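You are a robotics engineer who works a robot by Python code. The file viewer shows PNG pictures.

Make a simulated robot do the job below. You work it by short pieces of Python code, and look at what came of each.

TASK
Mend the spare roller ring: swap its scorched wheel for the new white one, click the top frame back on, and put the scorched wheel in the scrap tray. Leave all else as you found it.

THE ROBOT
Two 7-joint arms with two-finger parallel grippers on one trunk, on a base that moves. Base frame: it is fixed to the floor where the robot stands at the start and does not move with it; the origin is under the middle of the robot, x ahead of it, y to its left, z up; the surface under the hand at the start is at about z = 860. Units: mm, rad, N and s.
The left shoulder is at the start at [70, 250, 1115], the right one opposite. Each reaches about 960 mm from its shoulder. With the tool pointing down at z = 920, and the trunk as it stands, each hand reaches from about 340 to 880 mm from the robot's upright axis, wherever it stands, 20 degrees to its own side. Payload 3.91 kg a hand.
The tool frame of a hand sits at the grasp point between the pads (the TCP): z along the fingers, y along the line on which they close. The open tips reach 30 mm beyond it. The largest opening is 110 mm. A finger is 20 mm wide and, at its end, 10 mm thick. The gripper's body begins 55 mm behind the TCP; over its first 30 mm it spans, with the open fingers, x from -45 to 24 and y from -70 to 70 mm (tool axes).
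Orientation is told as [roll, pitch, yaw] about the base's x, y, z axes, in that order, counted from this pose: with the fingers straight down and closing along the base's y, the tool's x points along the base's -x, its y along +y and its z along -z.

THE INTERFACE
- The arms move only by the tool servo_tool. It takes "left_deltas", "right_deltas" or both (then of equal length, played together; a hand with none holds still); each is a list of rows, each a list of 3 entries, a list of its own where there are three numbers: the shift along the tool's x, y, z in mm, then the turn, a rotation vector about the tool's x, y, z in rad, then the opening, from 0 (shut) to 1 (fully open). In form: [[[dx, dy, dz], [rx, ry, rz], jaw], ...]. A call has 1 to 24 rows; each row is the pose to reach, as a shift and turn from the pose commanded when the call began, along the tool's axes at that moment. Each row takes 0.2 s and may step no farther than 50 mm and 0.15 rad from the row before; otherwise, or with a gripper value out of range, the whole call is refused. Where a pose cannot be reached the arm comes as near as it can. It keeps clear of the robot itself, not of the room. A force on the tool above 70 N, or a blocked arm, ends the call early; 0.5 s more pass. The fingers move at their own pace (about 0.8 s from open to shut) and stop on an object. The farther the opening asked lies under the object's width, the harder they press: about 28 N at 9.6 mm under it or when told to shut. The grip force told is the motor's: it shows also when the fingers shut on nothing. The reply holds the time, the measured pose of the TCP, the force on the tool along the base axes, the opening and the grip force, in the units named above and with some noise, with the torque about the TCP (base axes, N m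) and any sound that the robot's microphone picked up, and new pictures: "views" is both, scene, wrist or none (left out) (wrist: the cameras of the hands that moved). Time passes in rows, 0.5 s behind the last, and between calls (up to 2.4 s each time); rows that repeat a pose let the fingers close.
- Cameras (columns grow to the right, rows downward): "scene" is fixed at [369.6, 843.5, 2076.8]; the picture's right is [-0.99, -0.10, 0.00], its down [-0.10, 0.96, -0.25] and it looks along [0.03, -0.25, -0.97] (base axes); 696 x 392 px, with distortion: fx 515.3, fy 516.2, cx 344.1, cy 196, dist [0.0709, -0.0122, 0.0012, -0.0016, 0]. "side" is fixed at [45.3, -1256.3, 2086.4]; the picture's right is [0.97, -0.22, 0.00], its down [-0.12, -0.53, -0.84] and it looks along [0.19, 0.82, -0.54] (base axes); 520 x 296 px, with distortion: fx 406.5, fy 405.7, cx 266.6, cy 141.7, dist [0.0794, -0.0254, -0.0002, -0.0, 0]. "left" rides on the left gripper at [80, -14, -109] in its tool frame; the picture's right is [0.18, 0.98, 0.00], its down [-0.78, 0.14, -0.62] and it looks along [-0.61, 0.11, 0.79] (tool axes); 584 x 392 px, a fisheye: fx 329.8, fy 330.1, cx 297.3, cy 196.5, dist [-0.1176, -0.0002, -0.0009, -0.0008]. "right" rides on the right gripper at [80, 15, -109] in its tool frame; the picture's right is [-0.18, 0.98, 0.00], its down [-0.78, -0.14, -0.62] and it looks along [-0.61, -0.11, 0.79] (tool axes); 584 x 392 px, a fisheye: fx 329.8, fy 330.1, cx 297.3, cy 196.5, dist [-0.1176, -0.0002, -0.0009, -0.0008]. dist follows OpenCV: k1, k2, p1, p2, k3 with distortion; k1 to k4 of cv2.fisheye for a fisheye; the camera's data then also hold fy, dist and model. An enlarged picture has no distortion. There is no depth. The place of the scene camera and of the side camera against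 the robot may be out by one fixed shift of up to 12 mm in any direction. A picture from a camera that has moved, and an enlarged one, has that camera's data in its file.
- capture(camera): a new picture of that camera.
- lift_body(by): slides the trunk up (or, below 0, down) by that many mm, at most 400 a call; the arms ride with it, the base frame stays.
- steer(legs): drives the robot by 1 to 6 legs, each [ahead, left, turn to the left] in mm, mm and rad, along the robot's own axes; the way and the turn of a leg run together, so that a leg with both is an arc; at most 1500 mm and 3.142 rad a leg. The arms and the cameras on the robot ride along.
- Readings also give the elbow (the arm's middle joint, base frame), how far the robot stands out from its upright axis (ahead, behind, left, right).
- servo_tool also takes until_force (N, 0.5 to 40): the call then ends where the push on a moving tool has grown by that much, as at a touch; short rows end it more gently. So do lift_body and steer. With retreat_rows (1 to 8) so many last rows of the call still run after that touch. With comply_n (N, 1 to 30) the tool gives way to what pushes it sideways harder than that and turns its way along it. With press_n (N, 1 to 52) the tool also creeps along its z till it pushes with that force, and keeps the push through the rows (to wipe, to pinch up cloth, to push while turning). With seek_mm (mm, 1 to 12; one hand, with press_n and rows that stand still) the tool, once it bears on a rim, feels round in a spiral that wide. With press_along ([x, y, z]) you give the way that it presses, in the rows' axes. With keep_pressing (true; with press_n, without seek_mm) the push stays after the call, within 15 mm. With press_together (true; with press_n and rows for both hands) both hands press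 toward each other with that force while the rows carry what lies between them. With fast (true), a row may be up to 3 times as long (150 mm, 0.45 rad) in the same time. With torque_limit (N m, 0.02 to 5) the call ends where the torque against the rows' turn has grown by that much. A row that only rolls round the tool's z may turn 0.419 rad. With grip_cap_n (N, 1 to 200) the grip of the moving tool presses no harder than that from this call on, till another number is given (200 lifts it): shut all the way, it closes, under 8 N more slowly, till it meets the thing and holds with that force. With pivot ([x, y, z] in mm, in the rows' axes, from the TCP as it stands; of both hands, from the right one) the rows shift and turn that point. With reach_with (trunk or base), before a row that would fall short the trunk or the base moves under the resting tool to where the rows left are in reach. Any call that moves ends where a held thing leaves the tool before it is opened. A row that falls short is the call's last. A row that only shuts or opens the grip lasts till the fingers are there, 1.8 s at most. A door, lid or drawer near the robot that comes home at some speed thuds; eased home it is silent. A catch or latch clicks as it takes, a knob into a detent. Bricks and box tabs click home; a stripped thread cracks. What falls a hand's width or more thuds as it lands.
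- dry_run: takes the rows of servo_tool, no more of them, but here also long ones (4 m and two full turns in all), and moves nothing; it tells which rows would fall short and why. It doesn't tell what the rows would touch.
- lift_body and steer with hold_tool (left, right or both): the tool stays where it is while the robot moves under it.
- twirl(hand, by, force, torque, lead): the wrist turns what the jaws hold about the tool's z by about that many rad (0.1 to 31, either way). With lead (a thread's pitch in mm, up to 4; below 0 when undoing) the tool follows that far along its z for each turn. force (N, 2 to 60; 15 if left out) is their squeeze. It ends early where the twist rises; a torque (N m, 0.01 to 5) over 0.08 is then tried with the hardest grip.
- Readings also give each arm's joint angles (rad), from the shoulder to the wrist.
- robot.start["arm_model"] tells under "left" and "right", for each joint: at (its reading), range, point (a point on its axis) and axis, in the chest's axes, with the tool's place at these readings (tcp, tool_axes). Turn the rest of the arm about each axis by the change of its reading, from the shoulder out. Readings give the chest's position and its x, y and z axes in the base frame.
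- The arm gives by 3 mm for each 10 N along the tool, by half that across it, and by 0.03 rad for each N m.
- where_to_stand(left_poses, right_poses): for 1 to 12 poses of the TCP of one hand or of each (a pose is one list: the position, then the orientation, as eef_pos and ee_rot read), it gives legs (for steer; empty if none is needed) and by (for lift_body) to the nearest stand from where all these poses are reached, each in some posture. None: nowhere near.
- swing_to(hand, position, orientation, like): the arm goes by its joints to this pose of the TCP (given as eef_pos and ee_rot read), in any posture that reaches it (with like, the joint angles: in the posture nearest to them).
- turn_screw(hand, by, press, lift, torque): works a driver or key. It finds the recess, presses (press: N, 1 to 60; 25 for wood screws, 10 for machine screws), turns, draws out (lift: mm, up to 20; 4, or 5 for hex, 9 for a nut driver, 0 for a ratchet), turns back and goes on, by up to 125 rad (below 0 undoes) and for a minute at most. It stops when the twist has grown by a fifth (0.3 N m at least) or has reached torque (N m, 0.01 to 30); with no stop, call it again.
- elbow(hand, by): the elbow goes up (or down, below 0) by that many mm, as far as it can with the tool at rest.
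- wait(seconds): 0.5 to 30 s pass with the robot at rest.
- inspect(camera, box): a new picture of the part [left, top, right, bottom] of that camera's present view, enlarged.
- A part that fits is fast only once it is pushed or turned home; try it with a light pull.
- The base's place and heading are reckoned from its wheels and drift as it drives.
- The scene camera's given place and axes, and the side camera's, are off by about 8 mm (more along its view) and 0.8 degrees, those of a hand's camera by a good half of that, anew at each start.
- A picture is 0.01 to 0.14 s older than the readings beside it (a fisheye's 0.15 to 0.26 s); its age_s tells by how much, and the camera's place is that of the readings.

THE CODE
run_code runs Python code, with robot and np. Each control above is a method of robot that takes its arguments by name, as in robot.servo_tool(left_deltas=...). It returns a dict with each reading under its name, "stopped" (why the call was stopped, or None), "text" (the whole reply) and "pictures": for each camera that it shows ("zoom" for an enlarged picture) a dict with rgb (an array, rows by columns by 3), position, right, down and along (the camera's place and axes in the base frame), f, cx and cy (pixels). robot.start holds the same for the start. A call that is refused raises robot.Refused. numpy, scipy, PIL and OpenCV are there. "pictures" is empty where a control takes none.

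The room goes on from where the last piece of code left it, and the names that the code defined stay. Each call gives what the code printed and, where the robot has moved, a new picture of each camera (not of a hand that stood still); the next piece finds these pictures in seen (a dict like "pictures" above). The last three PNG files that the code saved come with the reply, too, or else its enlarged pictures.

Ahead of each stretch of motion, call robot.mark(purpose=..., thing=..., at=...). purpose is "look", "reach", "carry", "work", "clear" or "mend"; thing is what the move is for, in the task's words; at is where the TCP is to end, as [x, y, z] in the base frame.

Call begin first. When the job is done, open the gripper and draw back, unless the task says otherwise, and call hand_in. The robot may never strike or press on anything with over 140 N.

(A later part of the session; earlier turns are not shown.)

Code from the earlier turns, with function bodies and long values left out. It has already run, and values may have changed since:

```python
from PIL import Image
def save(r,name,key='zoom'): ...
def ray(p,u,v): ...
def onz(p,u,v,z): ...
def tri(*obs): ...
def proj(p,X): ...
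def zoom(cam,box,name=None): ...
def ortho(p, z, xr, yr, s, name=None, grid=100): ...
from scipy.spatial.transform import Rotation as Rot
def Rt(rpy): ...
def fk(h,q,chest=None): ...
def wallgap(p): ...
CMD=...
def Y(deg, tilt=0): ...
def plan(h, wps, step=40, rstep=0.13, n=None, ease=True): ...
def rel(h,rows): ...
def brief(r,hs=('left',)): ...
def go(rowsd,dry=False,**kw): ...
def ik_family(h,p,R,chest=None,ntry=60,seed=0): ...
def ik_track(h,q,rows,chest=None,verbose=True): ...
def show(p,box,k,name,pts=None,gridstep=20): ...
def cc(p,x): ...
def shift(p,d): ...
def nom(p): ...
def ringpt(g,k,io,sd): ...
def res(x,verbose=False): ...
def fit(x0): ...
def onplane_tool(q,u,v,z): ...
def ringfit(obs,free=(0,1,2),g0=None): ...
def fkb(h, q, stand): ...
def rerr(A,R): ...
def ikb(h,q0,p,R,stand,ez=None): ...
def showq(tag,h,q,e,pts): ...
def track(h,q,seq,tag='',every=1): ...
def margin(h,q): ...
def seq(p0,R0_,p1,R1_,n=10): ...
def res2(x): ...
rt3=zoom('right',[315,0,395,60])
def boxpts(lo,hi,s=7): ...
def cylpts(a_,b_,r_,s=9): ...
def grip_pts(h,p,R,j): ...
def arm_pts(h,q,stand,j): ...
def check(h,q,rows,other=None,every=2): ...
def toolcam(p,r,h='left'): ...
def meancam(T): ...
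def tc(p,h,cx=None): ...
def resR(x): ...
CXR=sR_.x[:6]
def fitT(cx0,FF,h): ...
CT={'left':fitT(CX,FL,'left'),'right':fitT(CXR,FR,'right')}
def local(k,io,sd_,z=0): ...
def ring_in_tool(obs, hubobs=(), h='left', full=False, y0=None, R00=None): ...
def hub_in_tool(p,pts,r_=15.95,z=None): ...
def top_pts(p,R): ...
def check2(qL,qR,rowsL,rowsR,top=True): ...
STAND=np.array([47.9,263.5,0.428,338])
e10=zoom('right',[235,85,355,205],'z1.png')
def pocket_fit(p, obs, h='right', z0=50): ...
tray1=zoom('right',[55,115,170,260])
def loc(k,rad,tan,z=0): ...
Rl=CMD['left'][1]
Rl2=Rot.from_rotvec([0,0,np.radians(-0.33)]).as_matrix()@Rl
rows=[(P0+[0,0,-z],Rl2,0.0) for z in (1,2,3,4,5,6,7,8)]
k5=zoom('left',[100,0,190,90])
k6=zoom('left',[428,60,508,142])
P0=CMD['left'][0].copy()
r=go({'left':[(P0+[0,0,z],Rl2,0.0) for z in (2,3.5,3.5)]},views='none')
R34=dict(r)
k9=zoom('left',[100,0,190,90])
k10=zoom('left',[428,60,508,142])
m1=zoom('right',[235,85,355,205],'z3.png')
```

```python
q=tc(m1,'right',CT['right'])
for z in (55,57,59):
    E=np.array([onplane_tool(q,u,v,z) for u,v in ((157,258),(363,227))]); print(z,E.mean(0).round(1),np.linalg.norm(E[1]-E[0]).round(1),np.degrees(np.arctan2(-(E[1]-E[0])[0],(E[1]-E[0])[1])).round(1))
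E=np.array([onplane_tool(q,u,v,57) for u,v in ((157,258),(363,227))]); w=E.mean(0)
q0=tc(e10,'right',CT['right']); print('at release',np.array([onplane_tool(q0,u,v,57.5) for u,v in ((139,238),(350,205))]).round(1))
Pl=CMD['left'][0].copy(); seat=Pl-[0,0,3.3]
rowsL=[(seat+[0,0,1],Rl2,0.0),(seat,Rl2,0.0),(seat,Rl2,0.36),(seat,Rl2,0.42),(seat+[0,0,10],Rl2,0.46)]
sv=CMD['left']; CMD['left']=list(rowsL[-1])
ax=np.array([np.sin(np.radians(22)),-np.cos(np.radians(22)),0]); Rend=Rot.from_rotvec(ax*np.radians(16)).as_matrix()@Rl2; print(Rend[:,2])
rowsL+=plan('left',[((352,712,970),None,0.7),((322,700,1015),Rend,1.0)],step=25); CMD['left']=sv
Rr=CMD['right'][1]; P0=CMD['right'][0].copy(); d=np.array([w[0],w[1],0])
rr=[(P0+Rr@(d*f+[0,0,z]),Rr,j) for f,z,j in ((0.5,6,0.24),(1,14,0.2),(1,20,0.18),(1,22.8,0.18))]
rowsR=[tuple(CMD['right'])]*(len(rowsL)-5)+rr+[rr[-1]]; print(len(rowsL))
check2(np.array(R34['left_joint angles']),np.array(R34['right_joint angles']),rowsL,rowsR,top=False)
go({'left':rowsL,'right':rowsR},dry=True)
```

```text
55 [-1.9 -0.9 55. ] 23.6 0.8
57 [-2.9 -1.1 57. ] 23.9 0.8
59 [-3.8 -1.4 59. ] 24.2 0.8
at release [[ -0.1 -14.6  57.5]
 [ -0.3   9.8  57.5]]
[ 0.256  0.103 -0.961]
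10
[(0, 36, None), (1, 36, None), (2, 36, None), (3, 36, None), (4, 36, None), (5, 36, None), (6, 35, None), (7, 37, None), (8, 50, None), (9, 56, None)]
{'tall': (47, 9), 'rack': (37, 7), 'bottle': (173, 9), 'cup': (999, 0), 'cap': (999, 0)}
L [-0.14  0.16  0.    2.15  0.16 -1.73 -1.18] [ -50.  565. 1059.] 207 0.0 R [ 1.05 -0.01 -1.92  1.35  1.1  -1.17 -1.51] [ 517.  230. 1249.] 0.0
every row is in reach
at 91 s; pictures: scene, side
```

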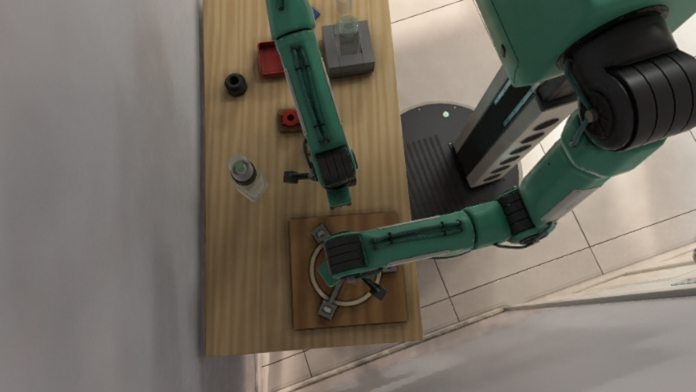

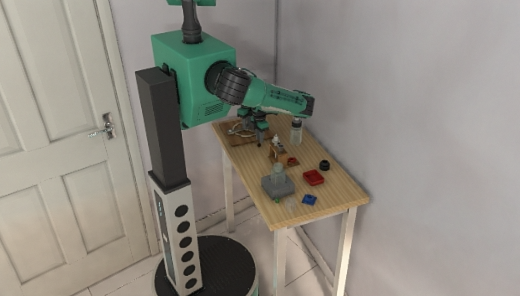

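```python
robot.mark(purpose='clear',thing='top frame',at=[322,700,1015])
r=go({'left':rowsL,'right':rowsR},views='none'); R35=dict(r)
m2=zoom('right',[235,105,355,225],'z1.png'); zoom('side',[222,105,282,150],'z2.png')
T1=cc(tray1,CXR); T3=cc(rt3,CXR)
for z in (884,888,892): print(z,np.array([onz(T1,u,v,z) for u,v in ((133,135),(515,280),(433,502),(117,392))]).round(0).tolist(), np.array([onz(T3,u,v,z) for u,v in ((66,210),(397,55),(456,362),(148,492))]).mean(0).round(0))
```

```text
left pos [321.3, 698.5, 1015.1] rot [0.255, -0.088, -0.85] F [-0.2, -0.4, 0.8] T [0.0, 0.03, 0.01] w 110.2 grip 0.1
  q [-0.148, 0.164, -0.007, 2.164, 0.157, -1.735, -1.164] elbow [-53.9, 566.8, 1059.1] wallgap 204
right pos [402.3, 546.8, 903.5] rot [0.0, -0.002, -2.794] F [0.3, 0.5, 0.3] T [0.0, 0.0, -0.01] w 20.3 grip 0.0
  q [1.049, -0.007, -1.916, 1.353, 1.091, -1.166, -1.513] elbow [515.9, 228.0, 1247.4] wallgap 753
  t 94.5 stopped None chest [51.4, 269.2, 1454.4] ["left joints allow a turn about the tool's z of: [2.793, -0.873]", "right joints allow a turn about the tool's z of: [5.061, -1.571]"]
884 [[647.0, 182.0, 884.0], [577.0, 161.0, 884.0], [556.0, 245.0, 884.0], [629.0, 261.0, 884.0]] [601. 202. 884.]
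888 [[646.0, 178.0, 888.0], [577.0, 157.0, 888.0], [557.0, 239.0, 888.0], [628.0, 254.0, 888.0]] [600. 201. 888.]
892 [[644.0, 173.0, 892.0], [577.0, 153.0, 892.0], [557.0, 233.0, 892.0], [627.0, 248.0, 892.0]] [600. 201. 892.]
at 94 s; pictures: scene, right, left, side, z1.png, z2.png
```

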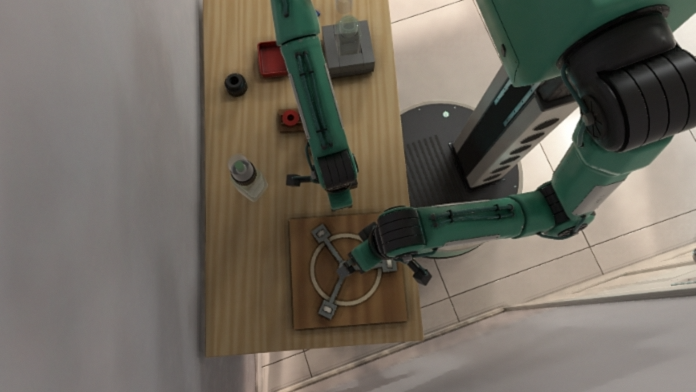

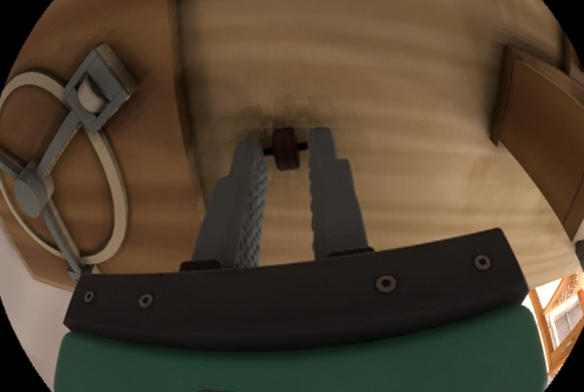

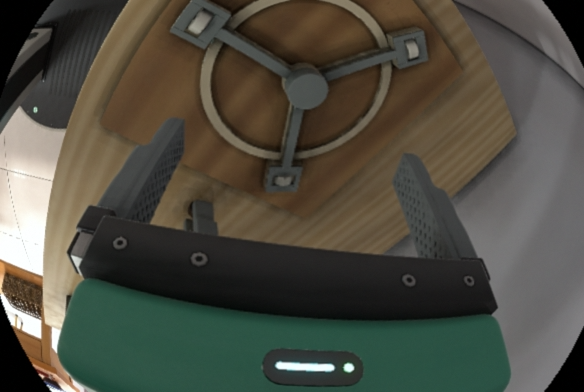

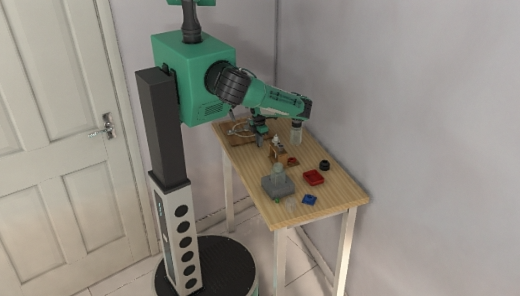

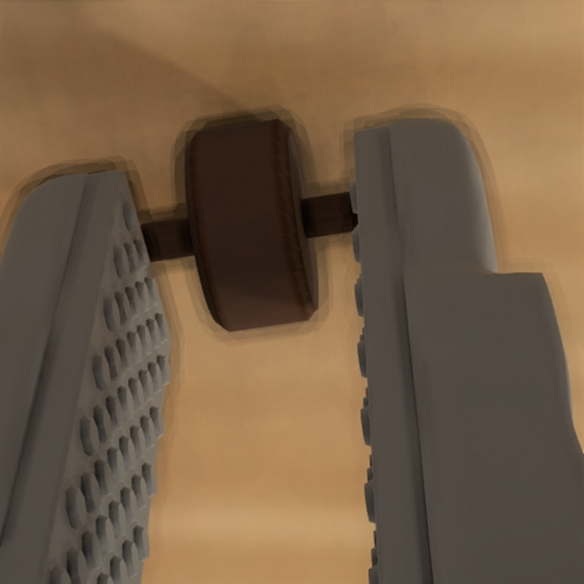

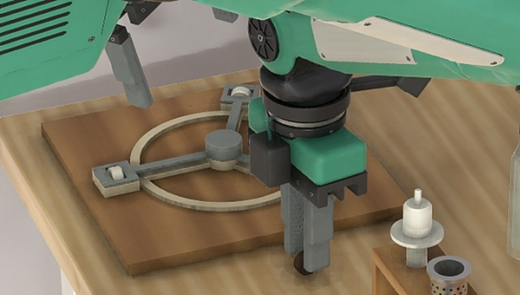

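```python
P0=CMD['right'][0].copy(); Rr=CMD['right'][1]
robot.mark(purpose='reach',thing='scorched wheel',at=P0.round().tolist())
r=go({'right':[(P0,Rr,0.0),(P0,Rr,0.0)]},views='none')
assert 7<r['right_width']<11
tray=np.array([602,208,863.])
Lp=arm_pts('left',np.array(r['left_joint angles']),STAND,1.0)
rows=plan('right',[(P0+[0,0,25],Y(200),0.0),((410,528,1035),Y(199),0.0),((470,420,1096),Y(197),0.0),((570,265,1060),Y(194),0.0),(tray+[0,3,110],Y(193),0.0),(tray+[0,0,52],Y(193),0.0)],step=44); print(len(rows))
qq=check('right',np.array(r['right_joint angles']),rows,Lp)
go({'right':rows},dry=True)
```

```text
right pos [402.8, 547.0, 903.6] rot [0.0, -0.004, -2.794] F [0.5, 0.5, 0.0] T [-0.02, -0.04, 0.0] w 8.7 grip 27.5
  q [1.049, -0.009, -1.916, 1.351, 1.093, -1.168, -1.517] elbow [515.9, 228.0, 1247.4] wallgap 753
  t 95.2 stopped None chest [51.3, 269.2, 1454.4] ["right joints allow a turn about the tool's z of: [5.061, -1.571]"]
17
right clearances {'tall': (51, 0), 'rack': (40, 0), 'bottle': (91, 16), 'cup': (157, 16), 'cap': (60, 15), 'other': (46, 1)} end q [ 1.12  0.84 -1.92  1.7   1.11 -0.96 -1.88] elbow [ 561.  -89. 1324.] err 0.0
every row is in reach
at 95 s; pictures: scene, right, side
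```

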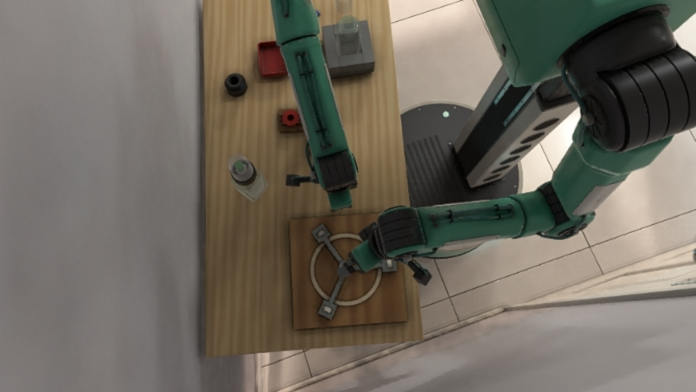

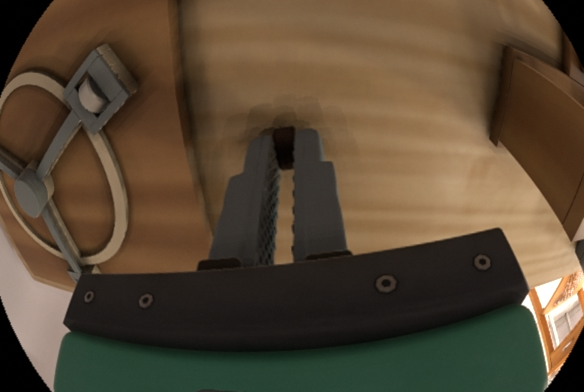

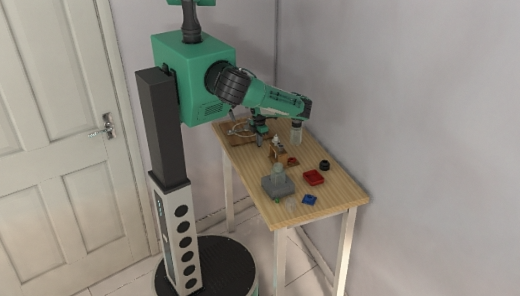

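```python
robot.mark(purpose='carry',thing='scorched wheel',at=[602,208,907])
r=go({'right':rows},views='none')
assert r['stopped'] is None and 7<r['right_width']<11
P0=CMD['right'][0].copy()
r=go({'right':[(P0-[0,0,d],Y(193),0.0) for d in (2.5,4.5,6,7.5,9,10.5,12,13.5)]},views='none',until_force=2.5); R36=dict(r)
zoom('side',[292,155,342,200],'z1.png');
```

```text
right pos [604.3, 209.3, 914.3] rot [0.002, -0.003, -2.914] F [0.1, -0.3, -1.1] T [0.01, -0.01, 0.0] w 8.7 grip 27.5
  q [1.11, 0.833, -1.911, 1.691, 1.101, -0.965, -1.881] elbow [559.7, -90.7, 1324.4] wallgap 1060
  t 99.8 stopped None chest [50.7, 266.2, 1455.8] ["right joints allow a turn about the tool's z of: [6.109, -1.222]"]
right pos [604.0, 208.0, 907.3] rot [0.002, -0.003, -2.914] F [-0.1, -0.6, -0.8] T [-0.03, 0.02, 0.01] w 8.7 grip 27.9
  q [1.1, 0.826, -1.911, 1.674, 1.1, -0.955, -1.888] elbow [555.2, -85.7, 1318.9] wallgap 1054
  t 101.6 stopped stopped in row 6 (right hand): the force on the tool changed by as much as was asked; the commanded pose now lies on the row's line, as far along as the tool got chest [50.7, 266.0, 1455.8] ["right joints allow a turn about the tool's z of: [6.109, -1.222]", "stopped in row 6 (right hand): the force on the tool changed by as much as was asked; the commanded pose now lies on the row's line, as far along as the tool got"]
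at 102 s; pictures: scene, right, side, z1.png
```

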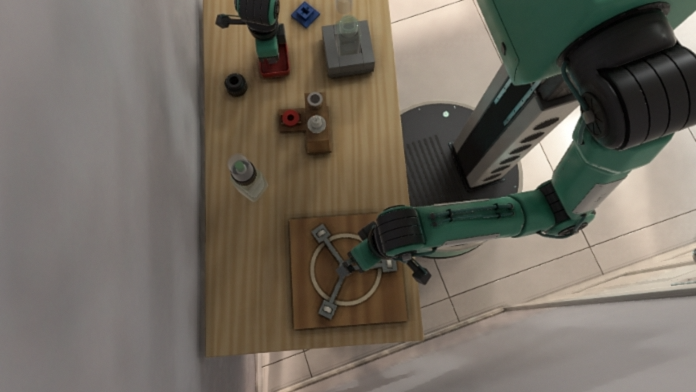

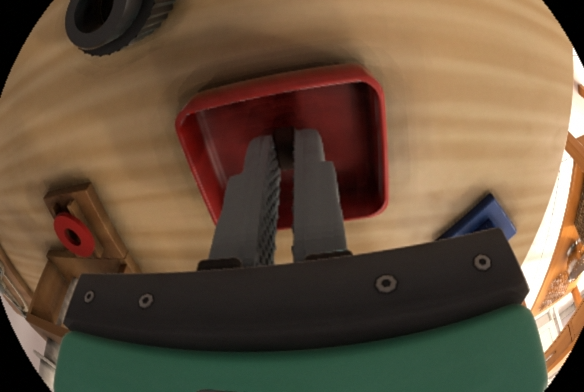

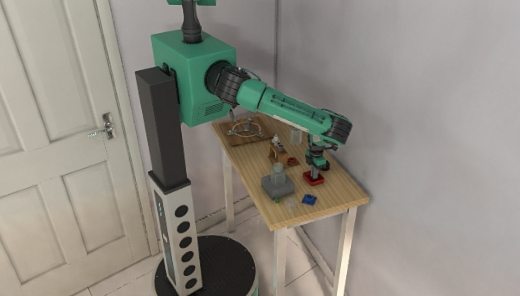

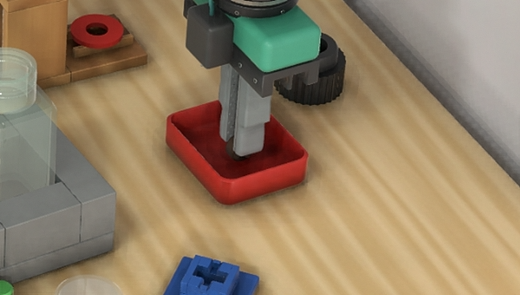

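```python
CMD['right'][1]=Y(193); P0=CMD['right'][0].copy()
robot.mark(purpose='clear',thing='scorched wheel',at=[592,170,1040])
rows=[(P0,Y(193),0.15),(P0,Y(193),0.24),(P0+[0,0,12],Y(193),0.28),(P0+[0,0,38],Y(193),0.3),(P0+[-2,-6,72],Y(193),0.55),(P0+[-6,-20,104],Y(193),0.8),(P0+[-10,-33,125],Y(193),1.0),(P0+[-12,-38,133],Y(193),1.0)]
r=go({'right':rows},views='none'); brief(r,('left',))
zoom('side',[225,108,345,215],'z1.png'); zoom('left',[160,0,440,200],'z2.png')
V=robot.capture(camera='right')['pictures']['right']; uv=proj(cc(V,CXR),(603,208,872)); zoom('right',[uv[0]-60,max(0,uv[1]-60),uv[0]+60,uv[1]+60],'z3.png');
```

```text
right pos [592.4, 171.6, 1039.0] rot [0.004, 0.001, -2.915] F [-0.3, -0.6, -0.3] T [0.0, 0.0, 0.04] w 109.6 grip 0.0
  q [1.281, 1.056, -1.864, 1.998, 1.182, -1.15, -1.897] elbow [540.9, -158.8, 1388.2] wallgap 1114
  t 104.1 stopped None chest [50.3, 266.2, 1457.3] ["right joints allow a turn about the tool's z of: [5.061, -1.047]"]
left pos [323.3, 697.4, 1013.5] rot [0.255, -0.086, -0.85] F [-1.1, 0.6, -0.1] T [-0.02, -0.01, 0.02] w 110.2 grip 0.0
  q [-0.15, 0.162, -0.007, 2.152, 0.155, -1.723, -1.166] elbow [-54.8, 567.9, 1065.1] wallgap 203
  t 104.1 stopped None chest [50.3, 266.2, 1457.3] ["right joints allow a turn about the tool's z of: [5.061, -1.047]"]
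at 104 s; pictures: scene, right, side, z1.png, z2.png, z3.png
```

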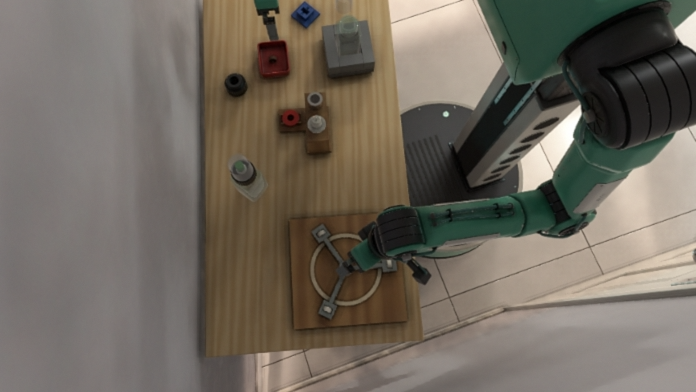

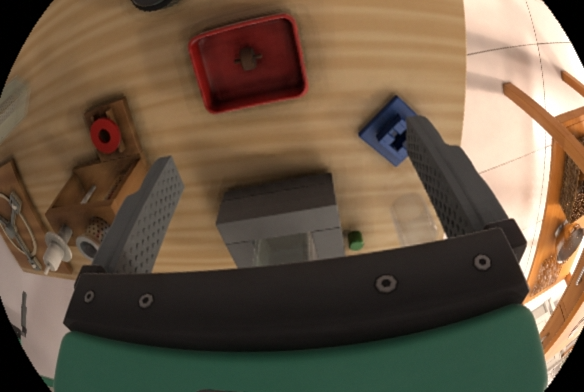

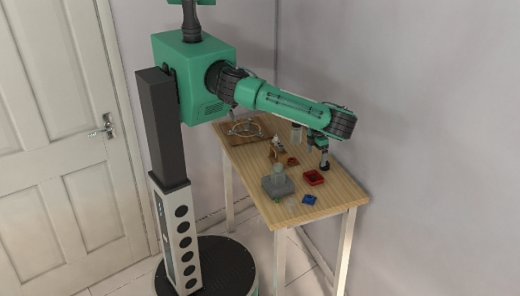

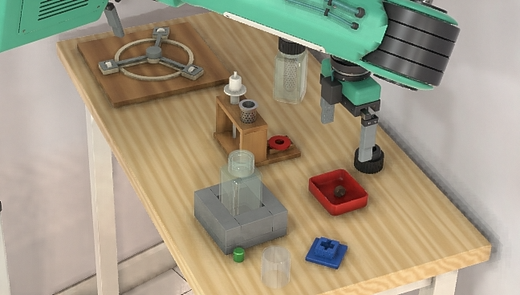

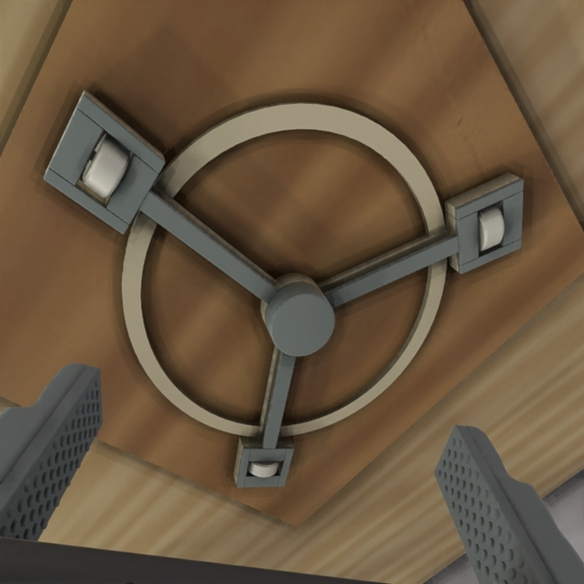

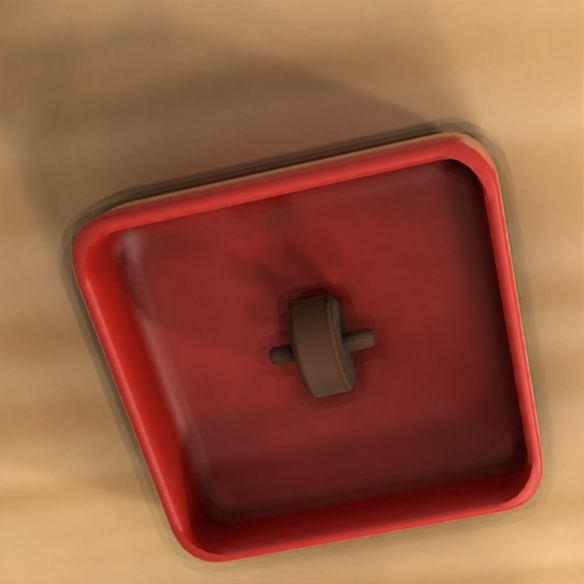

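Request:
hand_in()

```text
Handed in.
```

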